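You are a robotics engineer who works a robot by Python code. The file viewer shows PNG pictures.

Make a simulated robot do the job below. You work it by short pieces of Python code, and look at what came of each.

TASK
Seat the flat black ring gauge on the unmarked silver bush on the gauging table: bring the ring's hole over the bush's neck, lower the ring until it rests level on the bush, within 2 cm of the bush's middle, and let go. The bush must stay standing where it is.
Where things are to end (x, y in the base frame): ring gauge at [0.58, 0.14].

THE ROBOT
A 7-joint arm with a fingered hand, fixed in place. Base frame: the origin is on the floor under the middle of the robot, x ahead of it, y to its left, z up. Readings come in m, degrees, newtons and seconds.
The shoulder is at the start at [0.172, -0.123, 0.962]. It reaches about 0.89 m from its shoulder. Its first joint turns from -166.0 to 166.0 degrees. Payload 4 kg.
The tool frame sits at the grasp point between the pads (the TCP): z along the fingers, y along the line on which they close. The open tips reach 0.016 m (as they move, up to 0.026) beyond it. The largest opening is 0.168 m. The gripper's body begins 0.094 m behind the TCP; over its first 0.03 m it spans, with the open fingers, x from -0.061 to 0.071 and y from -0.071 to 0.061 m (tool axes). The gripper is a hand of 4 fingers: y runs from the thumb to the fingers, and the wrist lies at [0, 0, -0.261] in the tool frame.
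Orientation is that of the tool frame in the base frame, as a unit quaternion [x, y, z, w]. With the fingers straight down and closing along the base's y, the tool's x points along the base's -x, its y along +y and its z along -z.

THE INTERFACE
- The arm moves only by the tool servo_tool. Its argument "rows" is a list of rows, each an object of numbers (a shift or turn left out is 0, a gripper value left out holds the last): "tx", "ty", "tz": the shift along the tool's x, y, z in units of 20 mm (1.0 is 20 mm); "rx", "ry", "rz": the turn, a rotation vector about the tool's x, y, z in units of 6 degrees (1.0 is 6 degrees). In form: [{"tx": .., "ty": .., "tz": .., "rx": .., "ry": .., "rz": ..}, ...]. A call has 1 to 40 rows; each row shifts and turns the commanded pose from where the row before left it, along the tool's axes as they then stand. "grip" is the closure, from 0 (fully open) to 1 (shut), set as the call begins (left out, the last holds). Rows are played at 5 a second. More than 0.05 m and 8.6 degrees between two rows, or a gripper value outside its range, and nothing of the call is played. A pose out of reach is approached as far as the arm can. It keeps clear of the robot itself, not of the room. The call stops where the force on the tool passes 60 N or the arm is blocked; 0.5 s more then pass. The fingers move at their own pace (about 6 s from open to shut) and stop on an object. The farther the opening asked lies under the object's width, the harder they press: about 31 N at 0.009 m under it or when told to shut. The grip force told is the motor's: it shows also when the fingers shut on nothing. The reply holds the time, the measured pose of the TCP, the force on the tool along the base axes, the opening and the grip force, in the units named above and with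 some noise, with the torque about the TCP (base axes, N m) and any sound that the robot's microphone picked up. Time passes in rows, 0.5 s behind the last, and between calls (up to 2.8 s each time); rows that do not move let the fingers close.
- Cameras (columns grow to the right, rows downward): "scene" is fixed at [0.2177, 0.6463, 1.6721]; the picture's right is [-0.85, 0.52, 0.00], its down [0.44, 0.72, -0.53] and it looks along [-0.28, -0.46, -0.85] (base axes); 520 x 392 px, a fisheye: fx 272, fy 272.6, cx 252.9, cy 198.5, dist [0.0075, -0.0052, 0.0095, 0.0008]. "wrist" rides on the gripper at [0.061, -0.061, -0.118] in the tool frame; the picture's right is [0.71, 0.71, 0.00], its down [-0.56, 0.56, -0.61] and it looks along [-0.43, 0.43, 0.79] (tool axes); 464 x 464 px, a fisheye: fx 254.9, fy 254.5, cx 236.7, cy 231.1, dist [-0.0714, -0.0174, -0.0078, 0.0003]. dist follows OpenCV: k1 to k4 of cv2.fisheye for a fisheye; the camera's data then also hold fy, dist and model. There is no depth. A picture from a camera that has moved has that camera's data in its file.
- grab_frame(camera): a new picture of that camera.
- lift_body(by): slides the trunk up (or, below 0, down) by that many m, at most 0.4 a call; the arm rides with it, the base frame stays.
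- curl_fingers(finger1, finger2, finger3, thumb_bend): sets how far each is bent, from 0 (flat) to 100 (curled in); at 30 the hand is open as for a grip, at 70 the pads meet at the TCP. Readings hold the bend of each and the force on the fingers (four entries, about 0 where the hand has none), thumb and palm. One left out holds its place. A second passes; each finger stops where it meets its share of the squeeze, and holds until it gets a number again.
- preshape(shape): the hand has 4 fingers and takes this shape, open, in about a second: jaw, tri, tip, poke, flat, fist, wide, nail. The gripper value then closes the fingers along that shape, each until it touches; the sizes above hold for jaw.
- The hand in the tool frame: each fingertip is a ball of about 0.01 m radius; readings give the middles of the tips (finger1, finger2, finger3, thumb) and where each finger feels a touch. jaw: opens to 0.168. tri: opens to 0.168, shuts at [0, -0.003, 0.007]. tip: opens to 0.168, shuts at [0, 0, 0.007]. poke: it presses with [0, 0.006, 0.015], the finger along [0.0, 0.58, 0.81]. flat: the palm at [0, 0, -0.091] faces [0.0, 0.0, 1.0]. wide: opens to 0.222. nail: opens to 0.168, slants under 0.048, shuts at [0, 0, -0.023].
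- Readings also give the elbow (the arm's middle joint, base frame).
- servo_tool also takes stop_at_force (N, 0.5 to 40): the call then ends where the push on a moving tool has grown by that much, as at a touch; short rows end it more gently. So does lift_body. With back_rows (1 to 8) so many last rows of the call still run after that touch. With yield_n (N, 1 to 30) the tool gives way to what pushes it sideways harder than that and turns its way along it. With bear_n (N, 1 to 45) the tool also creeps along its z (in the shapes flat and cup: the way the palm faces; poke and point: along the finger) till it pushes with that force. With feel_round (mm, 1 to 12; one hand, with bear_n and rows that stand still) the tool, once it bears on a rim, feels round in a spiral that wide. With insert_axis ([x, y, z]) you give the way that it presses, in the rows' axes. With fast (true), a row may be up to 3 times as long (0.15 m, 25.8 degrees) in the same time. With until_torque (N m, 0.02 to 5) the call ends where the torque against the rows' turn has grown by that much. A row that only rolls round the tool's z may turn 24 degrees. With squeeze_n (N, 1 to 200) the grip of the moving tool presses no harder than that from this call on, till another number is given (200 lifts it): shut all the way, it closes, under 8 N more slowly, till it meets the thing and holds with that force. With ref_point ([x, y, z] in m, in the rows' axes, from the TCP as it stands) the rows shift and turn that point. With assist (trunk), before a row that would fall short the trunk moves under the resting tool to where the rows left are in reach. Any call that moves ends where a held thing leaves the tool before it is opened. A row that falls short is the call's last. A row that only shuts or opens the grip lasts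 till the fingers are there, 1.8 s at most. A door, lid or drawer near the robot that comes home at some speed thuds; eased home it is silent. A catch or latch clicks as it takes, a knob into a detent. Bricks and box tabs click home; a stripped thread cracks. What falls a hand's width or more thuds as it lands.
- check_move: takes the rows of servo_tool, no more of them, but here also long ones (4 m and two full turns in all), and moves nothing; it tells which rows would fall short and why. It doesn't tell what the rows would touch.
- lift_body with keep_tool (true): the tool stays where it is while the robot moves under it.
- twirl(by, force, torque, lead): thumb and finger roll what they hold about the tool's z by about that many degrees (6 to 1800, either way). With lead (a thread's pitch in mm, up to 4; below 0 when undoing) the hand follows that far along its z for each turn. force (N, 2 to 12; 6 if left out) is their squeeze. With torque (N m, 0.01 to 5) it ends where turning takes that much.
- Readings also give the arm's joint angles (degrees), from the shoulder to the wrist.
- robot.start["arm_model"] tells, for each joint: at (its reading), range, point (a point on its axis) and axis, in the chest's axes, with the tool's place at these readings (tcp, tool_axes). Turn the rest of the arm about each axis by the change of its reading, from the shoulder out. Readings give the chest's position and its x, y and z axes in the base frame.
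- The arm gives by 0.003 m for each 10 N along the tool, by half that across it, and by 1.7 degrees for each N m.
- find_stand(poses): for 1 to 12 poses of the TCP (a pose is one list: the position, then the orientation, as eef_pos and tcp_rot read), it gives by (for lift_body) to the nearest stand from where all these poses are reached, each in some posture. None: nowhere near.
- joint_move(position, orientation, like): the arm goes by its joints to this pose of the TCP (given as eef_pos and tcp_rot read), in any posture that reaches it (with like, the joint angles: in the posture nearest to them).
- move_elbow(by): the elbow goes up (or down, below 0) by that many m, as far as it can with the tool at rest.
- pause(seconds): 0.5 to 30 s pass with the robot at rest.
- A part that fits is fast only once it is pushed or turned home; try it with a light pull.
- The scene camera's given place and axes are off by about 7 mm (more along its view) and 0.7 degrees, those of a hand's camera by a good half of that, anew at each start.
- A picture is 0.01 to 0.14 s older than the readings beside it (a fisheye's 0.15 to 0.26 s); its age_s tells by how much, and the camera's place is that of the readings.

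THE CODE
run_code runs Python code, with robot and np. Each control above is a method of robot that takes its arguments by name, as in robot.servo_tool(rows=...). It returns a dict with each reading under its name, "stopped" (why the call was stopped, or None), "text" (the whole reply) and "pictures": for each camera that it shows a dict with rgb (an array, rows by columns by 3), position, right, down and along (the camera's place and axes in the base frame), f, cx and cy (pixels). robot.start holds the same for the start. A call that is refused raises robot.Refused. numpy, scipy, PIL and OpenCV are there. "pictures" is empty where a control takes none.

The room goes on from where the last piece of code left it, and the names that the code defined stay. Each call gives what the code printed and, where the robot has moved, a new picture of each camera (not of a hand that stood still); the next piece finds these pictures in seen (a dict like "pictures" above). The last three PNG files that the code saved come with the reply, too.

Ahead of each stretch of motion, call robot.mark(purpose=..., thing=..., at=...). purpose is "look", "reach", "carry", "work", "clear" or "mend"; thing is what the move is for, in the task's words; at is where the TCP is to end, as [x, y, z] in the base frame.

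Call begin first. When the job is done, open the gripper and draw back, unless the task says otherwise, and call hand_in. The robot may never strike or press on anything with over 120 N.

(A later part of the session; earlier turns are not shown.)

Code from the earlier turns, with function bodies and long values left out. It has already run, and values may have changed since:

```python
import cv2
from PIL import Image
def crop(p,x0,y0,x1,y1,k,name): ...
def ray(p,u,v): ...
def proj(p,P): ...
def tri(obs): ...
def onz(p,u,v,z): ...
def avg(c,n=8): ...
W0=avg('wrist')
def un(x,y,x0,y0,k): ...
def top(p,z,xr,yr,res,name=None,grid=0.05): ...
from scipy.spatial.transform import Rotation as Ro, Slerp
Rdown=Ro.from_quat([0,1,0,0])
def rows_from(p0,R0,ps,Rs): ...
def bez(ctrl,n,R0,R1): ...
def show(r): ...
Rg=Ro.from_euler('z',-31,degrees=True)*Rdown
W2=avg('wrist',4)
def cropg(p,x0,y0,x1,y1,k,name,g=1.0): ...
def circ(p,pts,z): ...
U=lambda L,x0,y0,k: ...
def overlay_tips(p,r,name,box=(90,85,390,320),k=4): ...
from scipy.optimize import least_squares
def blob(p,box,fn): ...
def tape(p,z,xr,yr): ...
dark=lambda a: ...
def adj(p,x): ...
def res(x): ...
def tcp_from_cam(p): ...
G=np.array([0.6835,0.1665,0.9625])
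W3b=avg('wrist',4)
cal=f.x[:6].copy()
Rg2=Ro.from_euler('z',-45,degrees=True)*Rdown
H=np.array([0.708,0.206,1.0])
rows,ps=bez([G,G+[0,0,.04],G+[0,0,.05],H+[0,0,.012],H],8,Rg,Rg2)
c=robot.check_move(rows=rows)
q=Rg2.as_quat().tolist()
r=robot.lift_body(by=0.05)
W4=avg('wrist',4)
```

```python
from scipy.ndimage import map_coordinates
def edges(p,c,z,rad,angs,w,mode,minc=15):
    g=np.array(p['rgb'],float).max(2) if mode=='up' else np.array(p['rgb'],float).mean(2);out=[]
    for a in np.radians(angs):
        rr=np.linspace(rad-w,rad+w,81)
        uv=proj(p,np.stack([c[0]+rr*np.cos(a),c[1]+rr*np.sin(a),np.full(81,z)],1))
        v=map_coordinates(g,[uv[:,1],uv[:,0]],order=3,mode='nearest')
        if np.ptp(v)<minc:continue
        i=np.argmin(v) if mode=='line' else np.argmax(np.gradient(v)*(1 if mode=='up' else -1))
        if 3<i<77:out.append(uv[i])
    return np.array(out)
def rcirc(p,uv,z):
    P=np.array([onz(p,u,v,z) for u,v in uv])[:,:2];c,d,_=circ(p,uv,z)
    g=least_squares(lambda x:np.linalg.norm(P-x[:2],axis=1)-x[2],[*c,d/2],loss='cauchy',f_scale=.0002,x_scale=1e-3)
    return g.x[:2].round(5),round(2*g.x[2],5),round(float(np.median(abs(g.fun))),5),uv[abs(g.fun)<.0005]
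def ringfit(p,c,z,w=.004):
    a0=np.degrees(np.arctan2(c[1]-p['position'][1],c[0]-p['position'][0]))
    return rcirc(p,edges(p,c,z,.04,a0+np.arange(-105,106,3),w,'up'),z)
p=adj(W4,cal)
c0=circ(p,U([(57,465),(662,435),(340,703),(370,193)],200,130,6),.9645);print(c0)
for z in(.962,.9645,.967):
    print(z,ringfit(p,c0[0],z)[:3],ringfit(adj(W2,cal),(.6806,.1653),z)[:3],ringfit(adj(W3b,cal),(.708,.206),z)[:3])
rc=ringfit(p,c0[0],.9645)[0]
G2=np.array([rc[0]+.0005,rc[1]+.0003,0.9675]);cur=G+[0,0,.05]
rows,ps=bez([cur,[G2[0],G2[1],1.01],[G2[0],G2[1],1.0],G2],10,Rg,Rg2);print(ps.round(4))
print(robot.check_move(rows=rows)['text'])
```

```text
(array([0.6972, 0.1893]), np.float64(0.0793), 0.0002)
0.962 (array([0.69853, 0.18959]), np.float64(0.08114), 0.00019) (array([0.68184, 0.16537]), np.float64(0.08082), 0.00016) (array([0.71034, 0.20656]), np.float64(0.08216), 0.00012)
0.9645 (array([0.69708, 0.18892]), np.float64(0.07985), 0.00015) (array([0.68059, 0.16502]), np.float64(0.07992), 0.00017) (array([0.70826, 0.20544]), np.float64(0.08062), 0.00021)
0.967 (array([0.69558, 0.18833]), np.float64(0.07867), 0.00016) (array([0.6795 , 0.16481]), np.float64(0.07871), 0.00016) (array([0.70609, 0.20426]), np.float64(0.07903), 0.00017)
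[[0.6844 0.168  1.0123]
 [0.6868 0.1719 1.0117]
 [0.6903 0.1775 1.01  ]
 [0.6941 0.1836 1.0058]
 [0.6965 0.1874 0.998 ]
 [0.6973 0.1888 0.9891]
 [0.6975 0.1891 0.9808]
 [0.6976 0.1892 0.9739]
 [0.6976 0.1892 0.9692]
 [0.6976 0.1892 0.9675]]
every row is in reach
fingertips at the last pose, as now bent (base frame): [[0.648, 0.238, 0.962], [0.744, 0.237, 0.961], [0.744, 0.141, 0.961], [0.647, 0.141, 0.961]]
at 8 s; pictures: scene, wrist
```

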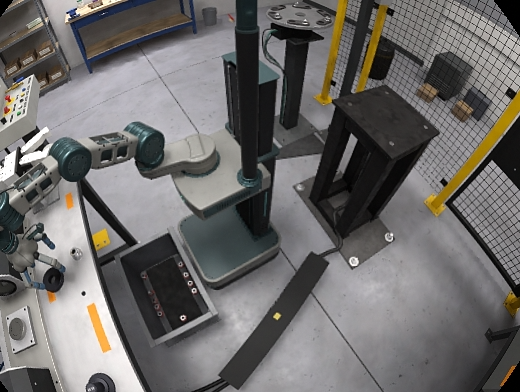

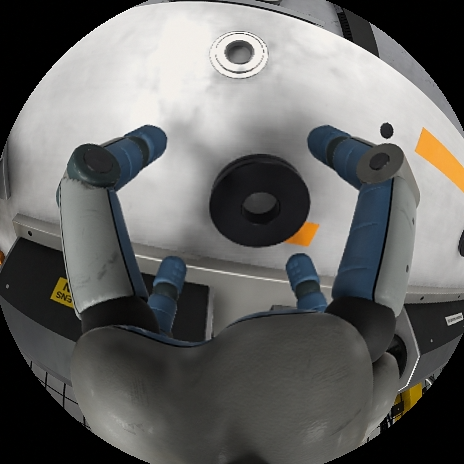

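```python
cur=np.array([0.682,0.1668,1.0125])
rows,ps=bez([cur,[G2[0],G2[1],1.01],[G2[0],G2[1],1.0],G2],10,Rg,Rg)
c=robot.check_move(rows=rows);print(c['text'])
if 'every row' in c['text']:
    robot.mark(purpose="reach",thing="ring gauge",at=G2.tolist())
    r=robot.servo_tool(rows=rows,grip=0.36,stop_at_force=4);show(r);r5=r
    W5=avg('wrist',4)
    cropg(W5,130,100,350,310,4,'a.png',0.6)
    print(tcp_from_cam(W5)[0],tcp_from_cam(W5)[1].as_quat())
    for z in(.962,.9645,.967):print(z,ringfit(adj(W5,cal),rc,z)[:3])
```

```text
every row is in reach
fingertips at the last pose, as now bent (base frame): [[0.639, 0.224, 0.962], [0.732, 0.247, 0.961], [0.755, 0.154, 0.962], [0.662, 0.131, 0.961]]
time_s: 11.7
eef_pos: [0.6981, 0.1887, 0.9673]
tcp_rot: [0.267, 0.964, -0.001, -0.001]
force: [0.8, 0.0, 1.0]
wrist_torque: [-0.05, -0.02, 0.01]
grip_width: 0.1068
finger_force: 0.1
shape: jaw
bend: [45.0, 44.0, 45.0, 44.0]
finger forces: [0.0, 0.0, 0.0, 0.0, 0.0, 0.0]
fingertips: [[0.0623, -0.0003, 0.0061], [0.0, 0.0624, 0.0078], [-0.0627, 0.0001, 0.006], [0.0001, -0.0628, 0.0068]]
joint angles: [12.2, -40.1, 59.1, 31.0, 19.2, 90.1, -50.2]
elbow: [0.4372, 0.0777, 1.1929]
joints allow a turn about the tool's z of: [260.0, -180.0]
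trunk travel left (down, up): [-0.575, 0.015]
chest position: [-0.0002, 0.0006, 1.0891]
chest axes: [[1.0, 0.0, 0.0], [0.0, 1.0, -0.0001], [0.0, 0.0001, 1.0]]
[0.69779391 0.18916406 0.96775422] [ 0.26827224  0.963341   -0.00121879 -0.00162562]
0.962 (array([0.699  , 0.18903]), np.float64(0.08119), 0.00012)
0.9645 (array([0.69736, 0.18863]), np.float64(0.07942), 0.00012)
0.967 (array([0.69563, 0.18826]), np.float64(0.07781), 0.00013)
at 12 s; pictures: scene, wrist, a.png
```

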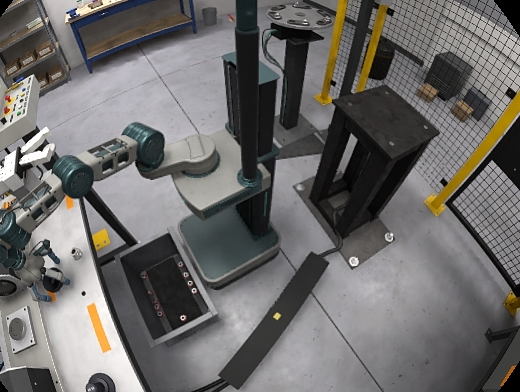

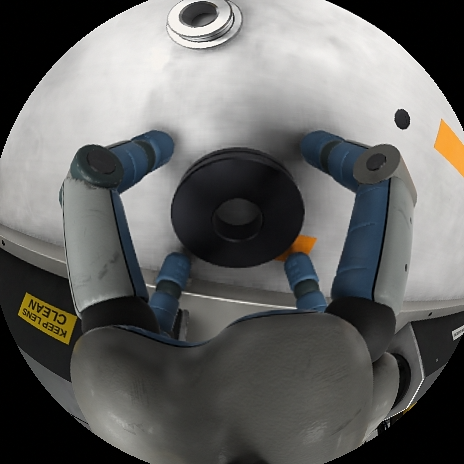

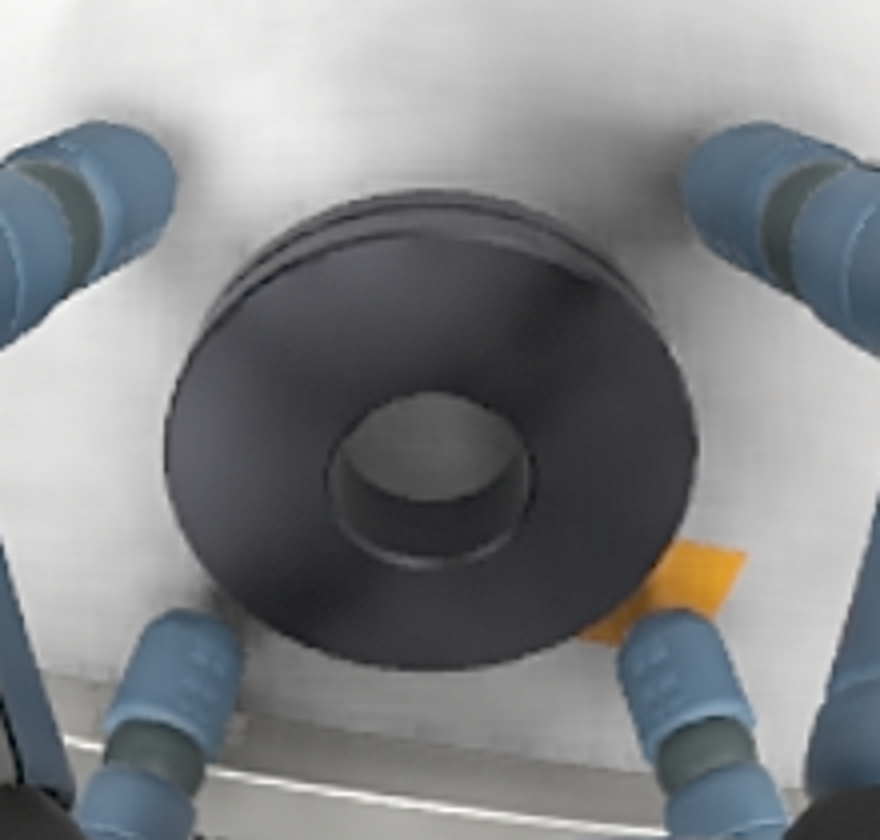

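```python
holes={2:blob(W2,(363,121,381,139),dark),3:blob(W3b,(398,129,418,151),dark),4:blob(W4,(377,120,397,141),dark),5:blob(W5,(391,106,413,132),dark)}
Ws={2:W2,3:W3b,4:W4,5:W5}
print(tri([(adj(Ws[i],cal),*holes[i]) for i in (2,4,5)]))
print(tri([(adj(W2,cal),*un(919,708,180,115,7)),(adj(W4,cal),*un(716,568,200,130,6)),(adj(W5,cal),*un(747,552,130,100,4))]))
p=adj(W5,cal)
for z in(.945,.9475,.95):
    a0=np.degrees(np.arctan2(rc[1]-p['position'][1],rc[0]-p['position'][0]))+180
    e=edges(p,(.698,.1888),z,.04,a0+np.arange(-40,41,5),.004,'up')
    print(z,np.median([np.linalg.norm(onz(p,u,v,z)[:2]-[.698,.1888]) for u,v in e]),np.linalg.norm(onz(p,*un(432,500,130,100,4),z)[:2]-[.698,.1888]))
print(circ(p,U([(327,480),(535,480),(432,391),(432,567)],130,100,4),.9635))
cropg(W5,155,0,255,60,10,'a.png',1.3)
```

```text
(array([0.60169535, 0.27405296, 0.95022777]), [array([ 0.4, -0.1]), array([-0.6,  0.4]), array([ 0.2, -0.4])])
(array([0.7126172 , 0.25370126, 0.94378067]), [array([ 0.9, -0.6]), array([-0.8,  0.4]), array([-0.2,  0.3])])
0.945 0.0394080227419613 0.016816172295415936
0.9475 0.04000591135295705 0.014987323126735898
0.95 0.040806460378117415 0.01315867770395885
(array([0.6983, 0.1892]), np.float64(0.0314), 0.0003)
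at 12 s; pictures: a.png
```

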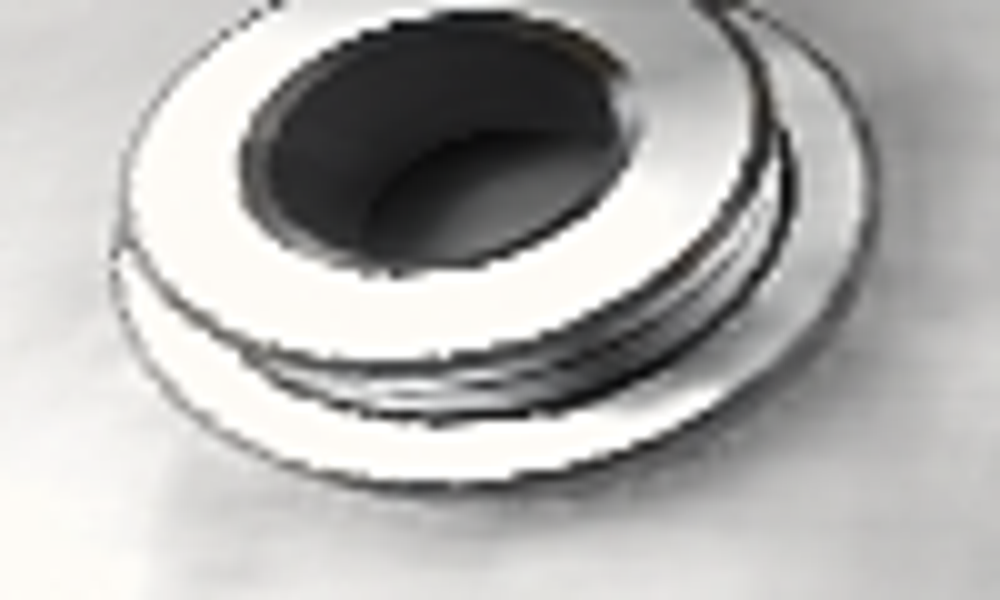

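```python
G3=G2-[0,0,.0025]
robot.mark(purpose="reach",thing="ring gauge",at=G3.tolist())
r=robot.servo_tool(rows=[dict(tz=.125)]+[{"tz":0}]*6,grip=1.0,squeeze_n=28);show(r);r6=r
W6=avg('wrist',4)
cropg(W6,130,100,350,310,4,'a.png',0.6)
print(tcp_from_cam(W6)[0],tcp_from_cam(W6)[1].as_quat())
for z in(.962,.9635,.965):print(z,ringfit(adj(W6,cal),rc,z)[:3])
```

```text
time_s: 13.6
eef_pos: [0.6975, 0.1885, 0.9671]
tcp_rot: [0.268, 0.963, -0.001, 0.0]
force: [-0.9, -1.1, 4.4]
mean force: [-0.29, -0.57, 5.1]
wrist_torque: [-0.01, -0.18, -0.03]
grip_width: 0.0756
finger_force: 27.6
shape: jaw
bend: [52.0, 51.0, 52.0, 52.0]
finger forces: [19.4, 17.9, 21.3, 0.0, 17.0, 0.1]
fingertips: [[0.0466, 0.0, 0.0061], [0.0002, 0.0495, 0.0059], [-0.0475, 0.0001, 0.0057], [-0.0001, -0.045, 0.0063]]
touch: [[0.0407, -0.0002, 0.0081], [-0.0001, 0.0431, 0.007], [-0.0438, -0.0002, 0.0084], [0.0001, -0.0401, 0.0059]]
joint angles: [12.6, -40.7, 59.0, 31.2, 19.3, 89.8, -50.2]
elbow: [0.438, 0.0748, 1.1934]
joints allow a turn about the tool's z of: [260.0, -180.0]
trunk travel left (down, up): [-0.575, 0.015]
chest position: [-0.0005, 0.0005, 1.0891]
chest axes: [[1.0, -0.0001, 0.0003], [0.0001, 1.0, 0.0], [-0.0003, 0.0, 1.0]]
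[0.69685372 0.18891221 0.96840601] [ 2.68641458e-01  9.63237409e-01 -2.22481154e-03 -7.15159291e-04]
0.962 (array([0.69986, 0.19006]), np.float64(0.08209), 0.00018)
0.9635 (array([0.69889, 0.18982]), np.float64(0.08099), 0.00011)
0.965 (array([0.69778, 0.18953]), np.float64(0.08012), 0.00015)
at 14 s; pictures: scene, wrist, a.png
```

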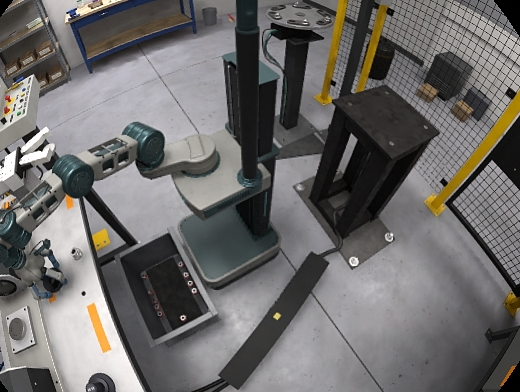

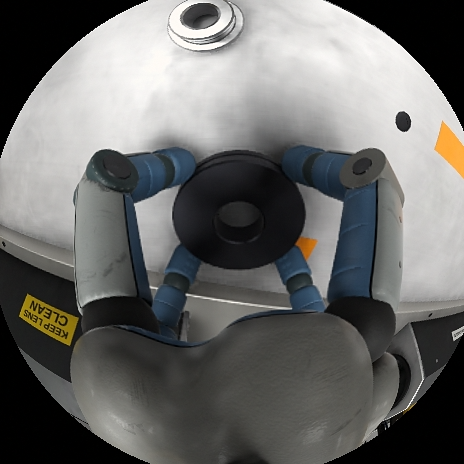

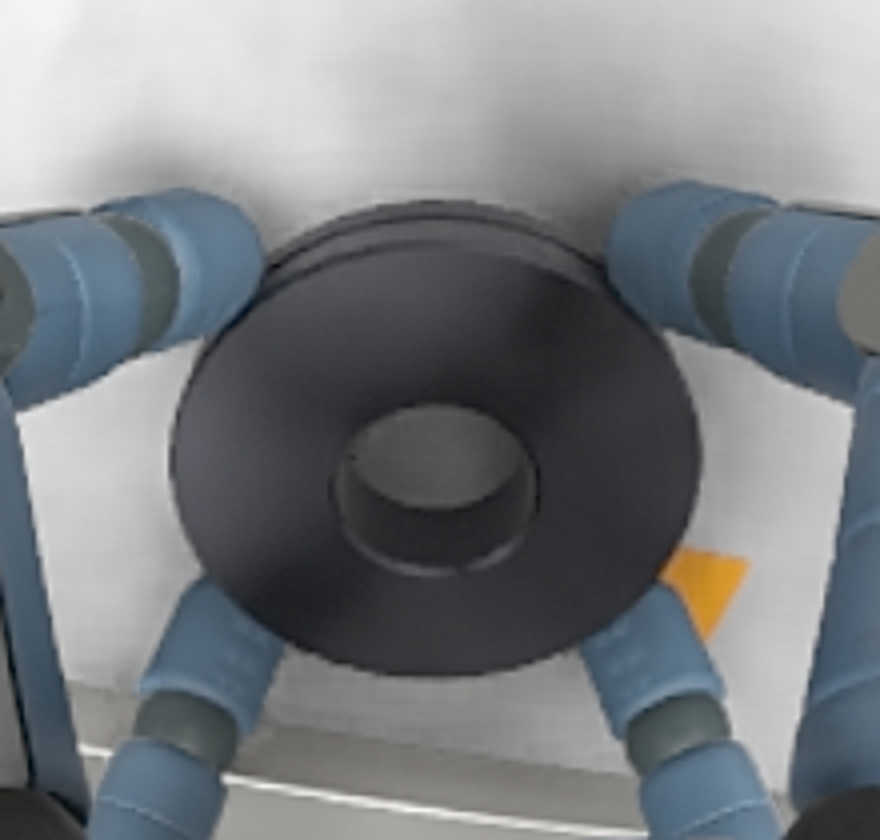

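```python
P7=np.array([0.6385,0.157,1.010])
rows,ps=bez([G3,G3+[0,0,.04],[0.69,0.185,1.015],P7],11,Rg,Rg);print(ps.round(3))
c=robot.check_move(rows=rows);print(c['text'])
if 'every row' in c['text']:
    robot.mark(purpose="carry",thing="ring gauge",at=P7.tolist())
    r=robot.servo_tool(rows=rows);show(r);r7=r
    W7=avg('wrist',6);S7=avg('scene',4)
    cropg(W7,140,70,340,290,5,'a.png',0.6)
    crop(S7,20,210,120,310,8,'b.png')
    print(tcp_from_cam(W7)[0],tcp_from_cam(W7)[1].as_quat())
```

```text
[[0.698 0.189 0.967]
 [0.697 0.189 0.974]
 [0.697 0.189 0.983]
 [0.694 0.187 0.994]
 [0.687 0.183 1.005]
 [0.676 0.177 1.01 ]
 [0.665 0.171 1.011]
 [0.654 0.166 1.011]
 [0.646 0.161 1.011]
 [0.641 0.158 1.01 ]
 [0.638 0.157 1.01 ]]
every row is in reach
fingertips at the last pose, as now bent (base frame): [[0.598, 0.181, 1.005], [0.664, 0.199, 1.004], [0.679, 0.132, 1.004], [0.615, 0.118, 1.004]]
time_s: 16.3
eef_pos: [0.6382, 0.1564, 1.0084]
tcp_rot: [0.268, 0.963, -0.001, -0.001]
force: [-0.4, -0.3, -7.3]
wrist_torque: [0.0, 0.03, 0.02]
grip_width: 0.0754
finger_force: 27.9
shape: jaw
bend: [53.0, 51.0, 52.0, 52.0]
finger forces: [25.6, 24.9, 25.7, 0.0, 26.1, 0.0]
fingertips: [[0.0459, 0.0004, 0.0055], [0.0002, 0.0495, 0.0059], [-0.047, -0.0002, 0.0063], [-0.0001, -0.045, 0.0063]]
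touch: [[0.0395, -0.0002, 0.006], [0.0002, 0.0428, 0.0059], [-0.0405, 0.0002, 0.0063], [-0.0003, -0.0392, 0.0056]]
joint angles: [31.7, -64.3, 48.5, 41.7, 23.8, 90.1, -50.1]
elbow: [0.3901, 0.0309, 1.2355]
joints allow a turn about the tool's z of: [280.0, -210.0]
trunk travel left (down, up): [-0.575, 0.015]
chest position: [0.0003, 0.0006, 1.0891]
chest axes: [[1.0, 0.0, -0.0005], [0.0, 1.0, -0.0001], [0.0005, 0.0001, 1.0]]
[0.63867157 0.15660697 1.00879346] [ 0.26764799  0.96351385 -0.00118431 -0.00205282]
at 16 s; pictures: scene, wrist, a.png, b.png
```

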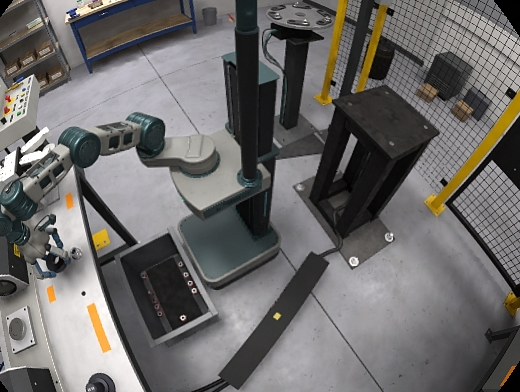

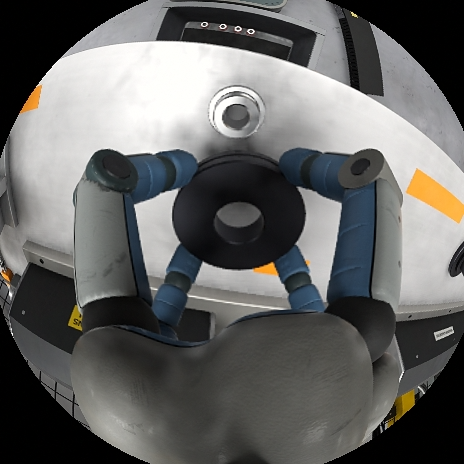

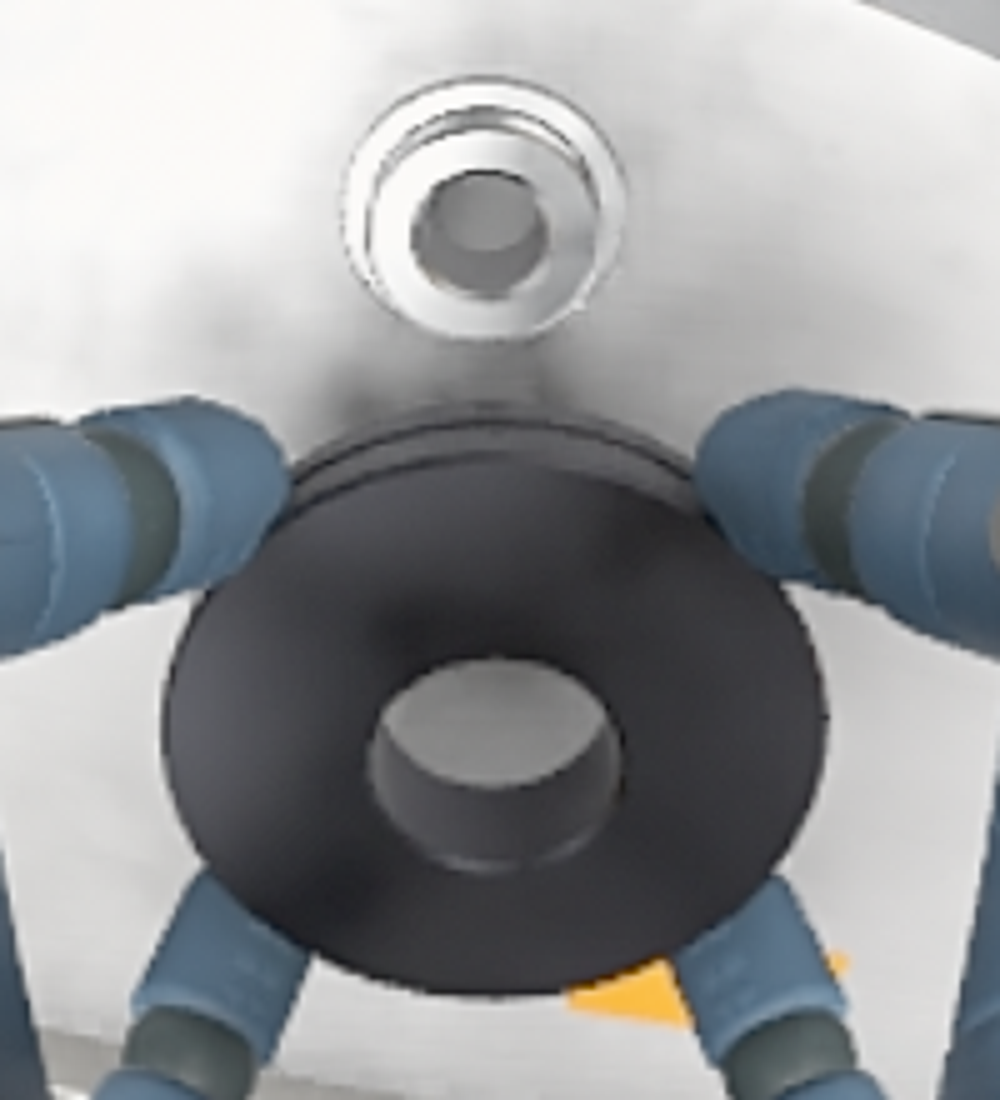

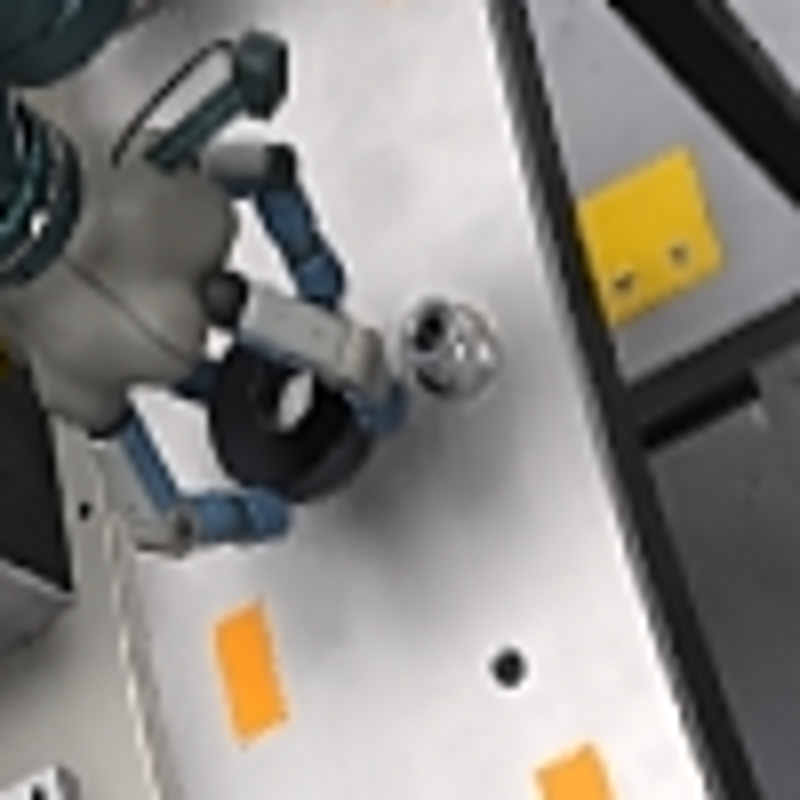

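```python
Ws={2:W2,3:W3b,4:W4,5:W5,6:W6,7:W7}
zb=.976;E={}
for i,w in Ws.items():
    p=adj(w,cal)
    cb,db,sb,eb=rcirc(p,edges(p,(.586,.1432),zb,.0088,np.arange(0,360,10),.003,'up',30),zb)
    eb=eb[eb[:,1]>3]
    cn,dn,sn,en=rcirc(p,edges(p,cb,zb,.0142,np.arange(0,360,10),.0009,'line'),zb)
    en=en[en[:,1]>3]
    E[i]=(eb,en);print(i,cb,db,sb,len(eb),'|',cn,dn,sn,len(en))
p=adj(W7,cal)
for z in(1.002,1.0035,1.005):print(z,ringfit(p,(.640,.157),z,.003)[:3])
def draw(p,sets,box,k,name,g=.7):
    x0,y0,x1,y1=box
    im=np.array(Image.fromarray((255*(p['rgb']/255)**g).astype(np.uint8)).crop(box).resize(((x1-x0)*k,(y1-y0)*k),Image.BICUBIC))
    for uv,col in sets:
        for u,v in uv: cv2.circle(im,(int((u-x0+.5)*k),int((v-y0+.5)*k)),1,col,-1)
    Image.fromarray(im).save(name)
draw(W7,[(E[7][0],(255,0,0)),(E[7][1],(0,200,0)),(ringfit(p,(.64,.157),1.0035,.003)[3],(255,0,0))],(165,80,315,280),6,'a.png')
cropg(W7,200,78,275,148,12,'b.png',1.5)
```

```text
2 [0.58648 0.14268] 0.01738 0.00011 36 | [0.58656 0.14276] 0.02813 8e-05 32
3 [0.58545 0.14334] 0.01768 5e-05 36 | [0.58549 0.14331] 0.02809 3e-05 35
4 [0.58553 0.14426] 0.01763 0.0001 35 | [0.58571 0.14433] 0.02821 9e-05 34
5 [0.58625 0.14436] 0.01759 7e-05 25 | [0.58635 0.14439] 0.02803 6e-05 25
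6 [0.58627 0.14505] 0.01779 6e-05 30 | [0.58641 0.14512] 0.02825 6e-05 26
7 [0.58454 0.14179] 0.01659 0.0002 25 | [0.58492 0.14234] 0.02856 0.0001 19
1.002 (array([0.64166, 0.15775]), np.float64(0.08245), 0.00016)
1.0035 (array([0.64087, 0.15751]), np.float64(0.08157), 0.00017)
1.005 (array([0.6399, 0.1573]), np.float64(0.08045), 0.00018)
at 16 s; pictures: a.png, b.png
```

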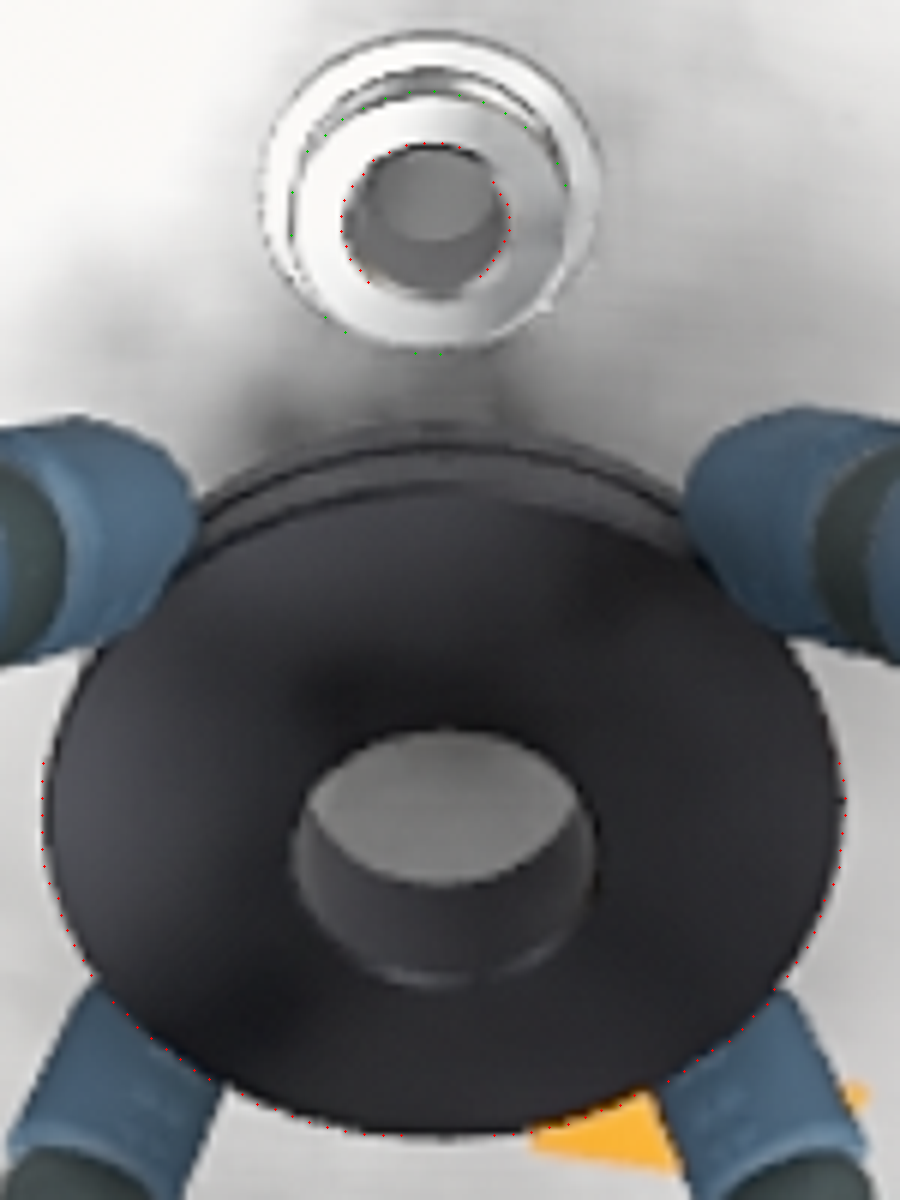

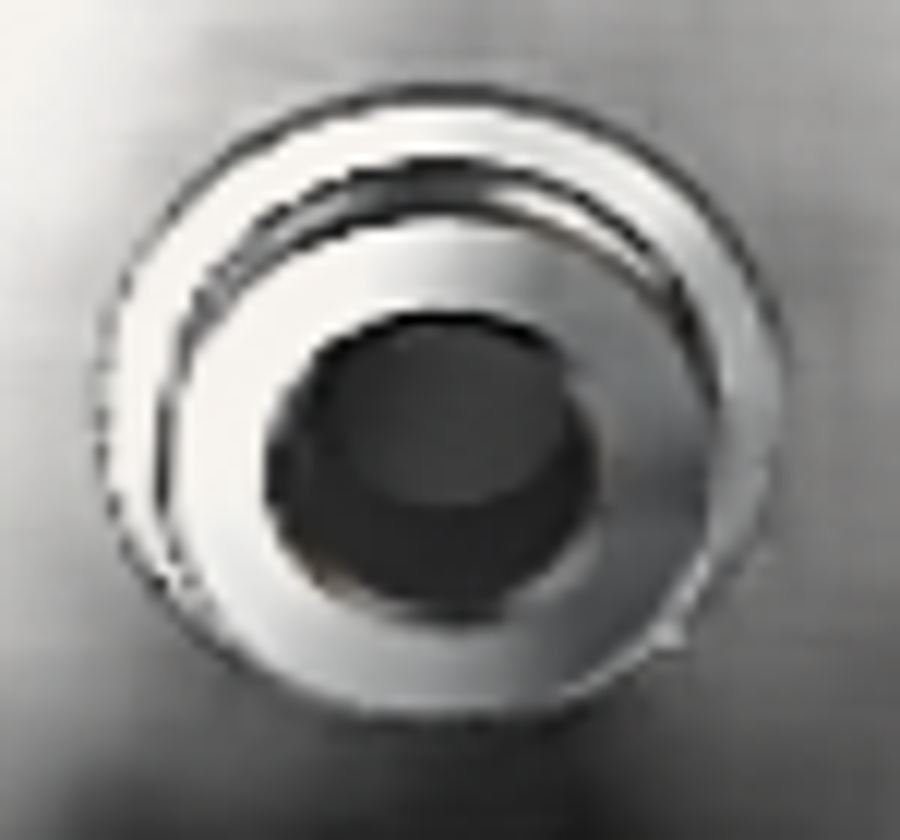

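```python
P8=P7+[-0.0547,-0.0149,-0.009]
rows,ps=bez([P7,[P8[0],P8[1],P7[2]],P8],8,Rg,Rg)
c=robot.check_move(rows=rows);print(c['text'])
if 'every row' in c['text']:
    robot.mark(purpose="carry",thing="ring gauge",at=P8.tolist())
    r=robot.servo_tool(rows=rows);show(r);r8=r
    W8=avg('wrist',6);S8=avg('scene',4)
    cropg(W8,203,190,275,255,13,'a.png',0.6)
    crop(S8,20,210,120,310,8,'b.png')
    print(P8,tcp_from_cam(W8)[0],tcp_from_cam(W8)[1].as_quat())
```

```text
every row is in reach
fingertips at the last pose, as now bent (base frame): [[0.544, 0.166, 0.995], [0.609, 0.184, 0.995], [0.624, 0.118, 0.995], [0.56, 0.104, 0.995]]
time_s: 18.4
eef_pos: [0.5847, 0.1414, 1.0011]
tcp_rot: [0.268, 0.963, -0.001, -0.001]
force: [-0.2, -0.6, -7.4]
wrist_torque: [-0.01, -0.01, 0.0]
grip_width: 0.0754
finger_force: 28.3
shape: jaw
bend: [53.0, 51.0, 52.0, 52.0]
finger forces: [25.5, 24.8, 25.7, 0.0, 26.2, 0.1]
fingertips: [[0.0459, 0.0004, 0.0055], [0.0002, 0.0495, 0.0059], [-0.047, -0.0002, 0.0063], [-0.0001, -0.045, 0.0063]]
touch: [[0.0402, 0.0, 0.0055], [0.0001, 0.0423, 0.0057], [-0.0408, 0.0003, 0.0057], [0.0002, -0.0397, 0.0063]]
joint angles: [52.0, -89.6, 51.9, 38.2, 34.3, 90.1, -55.5]
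elbow: [0.3439, 0.0069, 1.2267]
joints allow a turn about the tool's z of: [270.0, -210.0]
trunk travel left (down, up): [-0.575, 0.015]
chest position: [0.0008, 0.0008, 1.0922]
chest axes: [[1.0, 0.0, -0.0004], [0.0, 1.0, -0.0002], [0.0004, 0.0002, 1.0]]
[0.5838 0.1421 1.001 ] [0.58539346 0.14352992 1.00227818] [ 0.26824106  0.96334863 -0.00149063 -0.00198271]
at 18 s; pictures: scene, wrist, a.png, b.png
```

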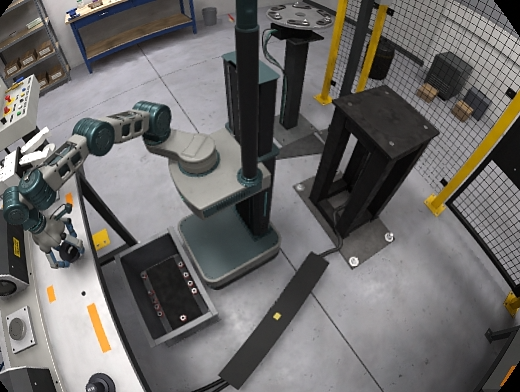

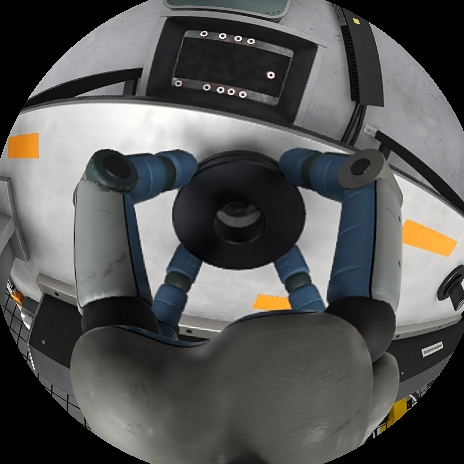

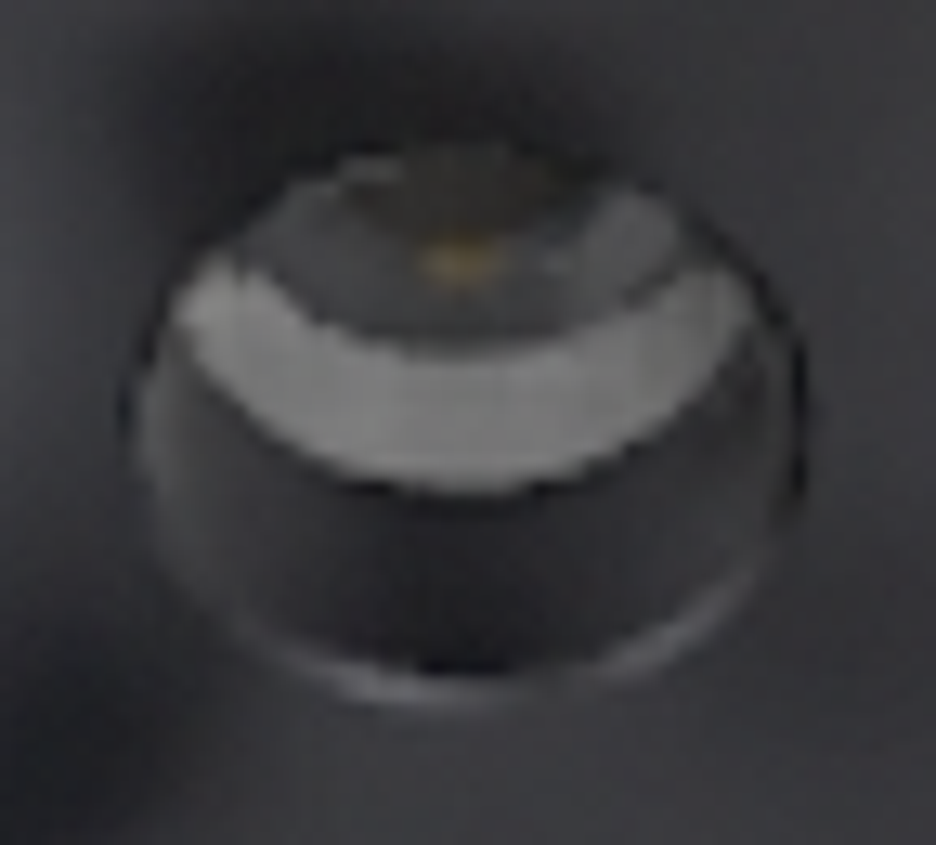

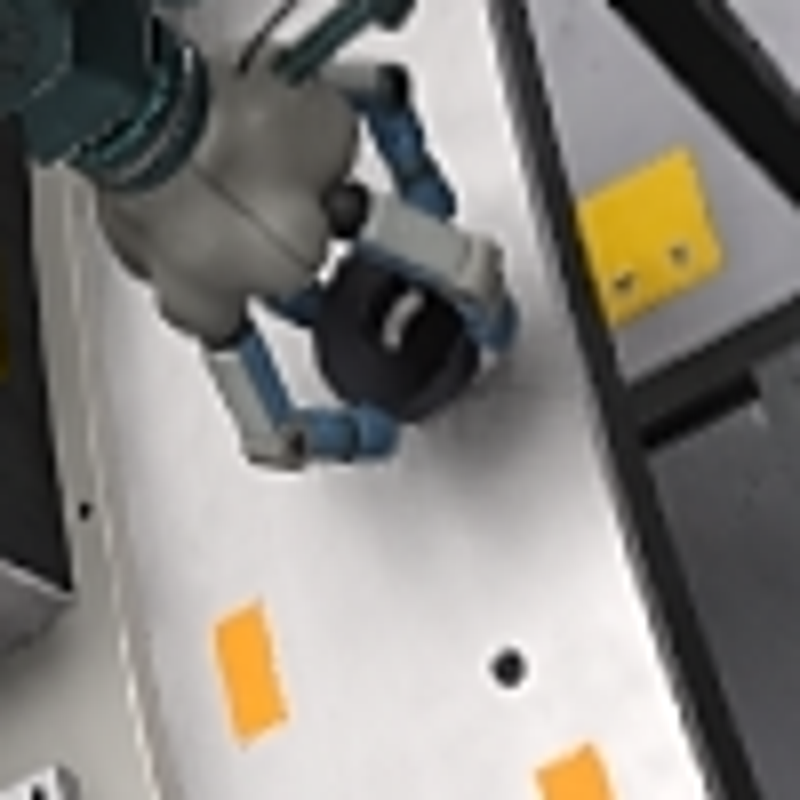

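```python
p=adj(W8,cal)
def fixr(p,uv,z,R,c):
    P=np.array([onz(p,u,v,z) for u,v in uv])[:,:2]
    g=least_squares(lambda x:np.linalg.norm(P-x,axis=1)-R,c,loss='cauchy',f_scale=.0002,x_scale=1e-3);return g.x.round(5),round(float(np.median(abs(g.fun))),5)
for z in(.9975,.9987,1.0):print(z,ringfit(p,(.5864,.144),z,.003)[:3])
zt=.9987
c0=fixr(p,U([(240,268),(330,328),(470,357),(600,325),(680,272)],203,190,13),.9755,.0144,[.586,.143])[0]
en=edges(p,c0,.9755,.0144,14+np.arange(-48,49,4),.0015,'up',8)
c1=fixr(p,U([(190,355),(300,450),(470,492),(620,448),(735,345)],203,190,13),zt-.0155,.0152,[.586,.143])[0]
eh=edges(p,c1,zt-.0155,.0152,14+np.arange(-60,61,4),.0015,'down',8)
for z in(.9745,.9755,.9765):print('neck',z,fixr(p,en,z,.0144,c0),rcirc(p,en,z)[:3])
print('hole bottom',fixr(p,eh,zt-.0155,.0152,c1),rcirc(p,eh,zt-.0155)[:3])
# hole size from W7
p7=adj(W7,cal);c7=np.array([.6398,.1573])
e1=edges(p7,c7,1.0052,.0152,194+np.arange(-55,56,4),.002,'down',8);e2=edges(p7,c7,1.0052-.0155,.0152,14+np.arange(-60,61,4),.002,'down',8)
print('W7 hole top',rcirc(p7,e1,1.0052)[:3],'bottom',rcirc(p7,e2,1.0052-.0155)[:3])
# camera height check by the tapes
for i,w in ((2,W2),(4,W4),(7,W7),(8,W8)):
    q=adj(w,cal);out=[]
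    for xr,yr in(((.54,.61),(-.16,-.02)),((.55,.62),(.29,.52))):
        im=top(q,.9475,xr,yr,0.0005,None,0).astype(float);m=(im[...,0]-im[...,2])>90
        if m.sum()<50:continue
        xs=np.arange(xr[1],xr[0],-0.0005);ys=np.arange(yr[1],yr[0],-0.0005)
        a=m.sum(1)>m.sum(1).max()/2;b=m.sum(0)>m.sum(0).max()/2
        out.append(np.round([xs[a].min(),xs[a].max(),ys[b].min(),ys[b].max()],4))
    print(i,out)
draw(W8,[(en,(255,0,0)),(eh,(0,255,0))],(203,190,275,255),12,'a.png',.6)
```

```text
0.9975 (array([0.58724, 0.14431]), np.float64(0.08119), 0.00015)
0.9987 (array([0.58647, 0.14418]), np.float64(0.08028), 0.00018)
1.0 (array([0.58545, 0.1439 ]), np.float64(0.07957), 0.00014)
neck 0.9745 (array([0.5851, 0.144 ]), 0.00017) (array([0.58581, 0.14426]), np.float64(0.02746), 0.00017)
neck 0.9755 (array([0.58442, 0.14381]), 0.00019) (array([0.58523, 0.14411]), np.float64(0.02728), 0.00017)
neck 0.9765 (array([0.58374, 0.14363]), 0.0002) (array([0.58465, 0.14396]), np.float64(0.02709), 0.00016)
hole bottom (array([0.58608, 0.144  ]), 0.0001) (array([0.58655, 0.14412]), np.float64(0.02965), 9e-05)
W7 hole top (array([0.64012, 0.15766]), np.float64(0.02975), 9e-05) bottom (array([0.6398 , 0.15725]), np.float64(0.02964), 0.0001)
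2 [array([ 0.5805,  0.592 , -0.07  , -0.054 ]), array([0.5755, 0.6045, 0.3175, 0.463 ])]
4 [array([0.5745, 0.6035, 0.3185, 0.4355])]
7 [array([ 0.569 ,  0.5905, -0.083 , -0.0535]), array([0.574 , 0.603 , 0.3165, 0.461 ])]
8 [array([ 0.563 ,  0.5905, -0.13  , -0.055 ]), array([0.5735, 0.6025, 0.3225, 0.465 ])]
at 18 s; pictures: a.png
```

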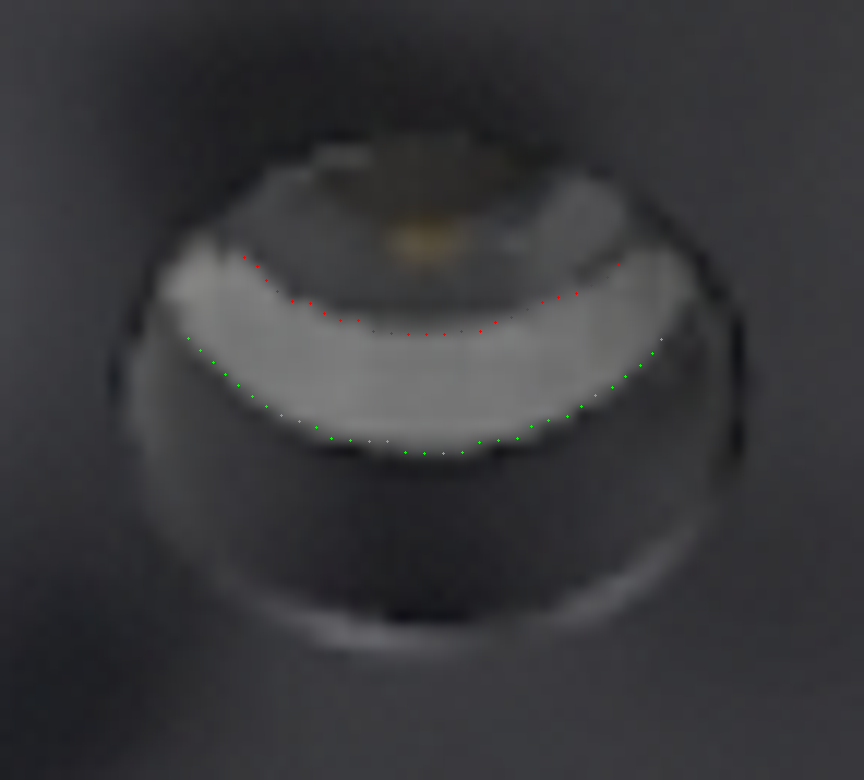

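```python
Ws={0:W0,2:W2,3:W3b,4:W4,5:W5,7:W7,8:W8}
rects=[(.563,.5905,-.130,-.054),(.574,.603,.318,.463),(.712,.737,.198,.251)]
def tape_edges(w,R_):
    p=adj(w,cal);a=np.array(w['rgb'],float);out=[]
    x0,x1,y0,y1=R_
    for side,(A,B,n) in enumerate([((x0,y0),(x0,y1),(-1,0)),((x1,y0),(x1,y1),(1,0)),((x0,y0),(x1,y0),(0,-1)),((x0,y1),(x1,y1),(0,1))]):
        for t in np.linspace(.15,.85,10):
            c=np.array(A)*(1-t)+np.array(B)*t;d=np.linspace(-.011,.011,111)
            uv=proj(p,np.c_[c+d[:,None]*np.array(n),np.full(111,.9475)])
            if uv.min()<2 or uv.max()>461:continue
            v=np.stack([map_coordinates(a[...,k],[uv[:,1],uv[:,0]],order=1) for k in range(3)],1)
            if v[0,0]-v[0,2]<100 or np.ptp(v[-1])>20 or v[-1].min()<110:continue
            b=v[:,2];mid=(b[:10].mean()+b[-10:].mean())/2;j=np.argmax(b>mid)
            if not 15<j<95 or v[:,0].min()<100:continue
            fr=(mid-b[j-1])/(b[j]-b[j-1]);out.append((side,*(uv[j-1]*(1-fr)+uv[j]*fr)))
    return np.array(out).reshape(-1,3)
I=dict(W0);I.update(right=np.eye(3)[0],down=np.eye(3)[1],along=np.eye(3)[2])
cr=lambda uv:np.array([ray(I,u,v) for u,v in uv]).reshape(-1,3)
TE={(i,k):tape_edges(w,R_) for i,w in Ws.items() for k,R_ in enumerate(rects)}
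print({k:len(v) for k,v in TE.items()})
TR={k:cr(v[:,1:]) for k,v in TE.items()}
NR={i:cr(E[i][1]) for i in(2,3,4,5,7)};N8=cr(en)
HR={i:cr([holes[i]]) for i in holes}
RR={2:cr(ringfit(adj(W2,cal),(.6806,.1653),.9635)[3]),4:cr(ringfit(adj(W4,cal),rc,.9635)[3]),5:cr(ringfit(adj(W5,cal),rc,.9635)[3]),8:cr(ringfit(adj(W8,cal),(.5864,.144),.9987,.003)[3])}
ids=list(Ws)
def unpack(x):
    return x[:6],x[6:6+6*len(ids)].reshape(-1,6),x[6+6*len(ids):]
y0=np.r_[.9475,np.array(rects).ravel(),0,0,0, .5858,.1435,.976,.0141, .6017,.2745, .9635,.0401,.6806,.1653,.698,.189,.5864,.1441,.9987, 0]
def res2(x):
    m,e,y=unpack(x);o=[m[:3]/.002,m[3:]/.004,(e[:,:3]/.001).ravel(),(e[:,3:]/.002).ravel(),[y[31]/.004,(y[22]-y[0]-.016)/.0007]]
    C={i:adj(adj(Ws[i],m),e[n]) for n,i in enumerate(ids)}
    def hit(i,d,z):
        th=np.arccos(d[:,2]);t2=th*(1+y[31]);d=np.c_[d[:,:2]*(np.sin(t2)/np.sin(th))[:,None],np.cos(t2)]
        p=C[i];D=d@np.stack([p['right'],p['down'],p['along']]);t=(z-p['position'][2])/D[:,2];return (p['position']+D*t[:,None])[:,:2],t/255/np.sqrt(abs(D[:,2]))
    for (i,k),d in TR.items():
        if not len(d):continue
        P,px=hit(i,d,y[0]);R_=np.array(rects[k]);c=np.array([R_[:2].mean(),R_[2:].mean()]);Q=P-c;a=y[13+k];P=P+a*np.c_[Q[:,1],-Q[:,0]]
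        sd_=TE[i,k][:,0].astype(int);o.append((P[np.arange(len(P)),sd_//2]-y[1+4*k+sd_])/px/.6)
    for i,d in NR.items():
        P,px=hit(i,d,y[18]);o.append((np.linalg.norm(P-y[16:18],axis=1)-y[19])/px/.4)
    P,px=hit(8,N8,y[18]);o.append((np.linalg.norm(P-y[16:18],axis=1)-y[19]-.0001)/px/.8)
    for i,d in HR.items():
        P,px=hit(i,d,y[0]);o.append((P[0]-y[20:22])/px/.3)
    for i,d in RR.items():
        P,px=hit(i,d,y[30] if i==8 else y[22]);c={2:y[24:26],4:y[26:28],5:y[26:28],8:y[28:30]}[i];o.append((np.linalg.norm(P-c,axis=1)-y[23])/px/.6)
    return np.concatenate(o)
g=least_squares(res2,np.r_[cal,np.zeros(6*len(ids)),y0],x_scale=1e-3,loss='soft_l1')
m,e,y=unpack(g.x);np.set_printoptions(suppress=True,linewidth=150)
print(g.cost,len(g.fun),m.round(4));print(e.round(4));print(y.round(4))
Cv=np.linalg.inv(g.jac.T@g.jac);n0=6+6*len(ids)
for k in(0,1,2):
    v=np.zeros(len(g.x));v[n0+16+k]=1;v[n0+28+k]=-1;print('neck - ring',k,round(v@g.x,5),'+-',round(np.sqrt(v@Cv@v),5))
```

```text
{(0, 0): 40, (0, 1): 0, (0, 2): 0, (2, 0): 4, (2, 1): 35, (2, 2): 32, (3, 0): 0, (3, 1): 16, (3, 2): 0, (4, 0): 0, (4, 1): 24, (4, 2): 15, (5, 0): 0, (5, 1): 15, (5, 2): 7, (7, 0): 14, (7, 1): 28, (7, 2): 3, (8, 0): 38, (8, 1): 35, (8, 2): 16}
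63.22019117776214 807 [-0.0006  0.0002  0.0003 -0.0002  0.0011  0.0008]
[[ 0.0001  0.0005 -0.0001 -0.0009  0.0002 -0.0002]
 [ 0.0006 -0.0002 -0.0008  0.0012 -0.0009  0.0004]
 [ 0.0004 -0.0001  0.0008  0.0006 -0.0009 -0.0036]
 [-0.0013  0.0001 -0.0002  0.0002  0.0006  0.0015]
 [-0.0002  0.      0.0001  0.0008  0.0005  0.0005]
 [ 0.0008  0.0005 -0.0005 -0.0007 -0.0007  0.    ]
 [-0.0013 -0.0012  0.0015 -0.0012  0.0017  0.0001]]
[ 0.9453  0.5649  0.5927 -0.1288 -0.0541  0.5756  0.6053  0.3212  0.4702  0.7133  0.7413  0.199   0.254  -0.0002  0.0016  0.0022  0.587   0.1437
  0.9724  0.0144  0.6029  0.2785  0.9616  0.0407  0.6828  0.1666  0.7008  0.1896  0.5895  0.1441  0.9954 -0.    ]
neck - ring 0 -0.00245 +- 0.00059
neck - ring 1 -0.00039 +- 0.00029
neck - ring 2 -0.02296 +- 0.00081
at 18 s; pictures: none, as the robot has not moved
```

```python
dz=np.cumsum([1,2,2,1.5,1.5,1.5,2,3,3,3,3,2,2,2,2])/1000
fr=np.minimum(1,np.arange(1,len(dz)+1)/2)
ps=[P8+[-.0022*a,-.0004*a,-b] for a,b in zip(fr,dz)]
rows=rows_from(P8,Rg,ps,[Rg]*len(ps))
c=robot.check_move(rows=rows);print(c['text'])
if 'every row' in c['text']:
    robot.mark(purpose="carry",thing="ring gauge",at=(P8+[-.0022,-.0004,-.027]).tolist())
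    r=robot.servo_tool(rows=rows,stop_at_force=4);show(r);r9=r
    W9=avg('wrist',6);S9=avg('scene',4)
    cropg(W9,203,190,275,255,13,'a.png',0.6)
    crop(S9,20,210,120,310,8,'b.png')
    print(tcp_from_cam(W9)[0],tcp_from_cam(W9)[1].as_quat())
```

```text
every row is in reach
fingertips at the last pose, as now bent (base frame): [[0.542, 0.166, 0.964], [0.607, 0.184, 0.964], [0.622, 0.118, 0.964], [0.558, 0.104, 0.964]]
time_s: 20.2
eef_pos: [0.583, 0.1422, 0.9948]
tcp_rot: [0.268, 0.963, -0.001, -0.001]
force: [-0.4, 0.1, -4.8]
wrist_torque: [0.02, -0.01, -0.01]
grip_width: 0.0754
finger_force: 27.5
shape: jaw
bend: [53.0, 52.0, 52.0, 52.0]
finger forces: [25.7, 25.7, 25.8, 0.0, 25.9, 0.1]
fingertips: [[0.0459, 0.0004, 0.0055], [-0.0001, 0.0482, 0.0055], [-0.047, -0.0002, 0.0063], [-0.0001, -0.045, 0.0063]]
touch: [[0.0404, 0.0006, 0.0058], [0.0, 0.0422, 0.0061], [-0.0406, -0.0004, 0.0053], [-0.0002, -0.0386, 0.0062]]
joint angles: [53.9, -91.8, 53.5, 36.6, 34.6, 90.1, -55.6]
elbow: [0.3393, 0.0092, 1.221]
joints allow a turn about the tool's z of: [270.0, -220.0]
trunk travel left (down, up): [-0.577, 0.013]
chest position: [0.0007, 0.0007, 1.0922]
chest axes: [[1.0, 0.0, -0.0003], [0.0, 1.0, -0.0001], [0.0003, 0.0001, 1.0]]
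stopped in row 6: the force on the tool changed by as much as was asked; the commanded pose now lies on the row's line, as far along as the tool got
[0.58251618 0.14375324 0.99583262] [ 0.26763881  0.96351693 -0.00095248 -0.00192083]
at 20 s; pictures: scene, wrist, a.png, b.png
```

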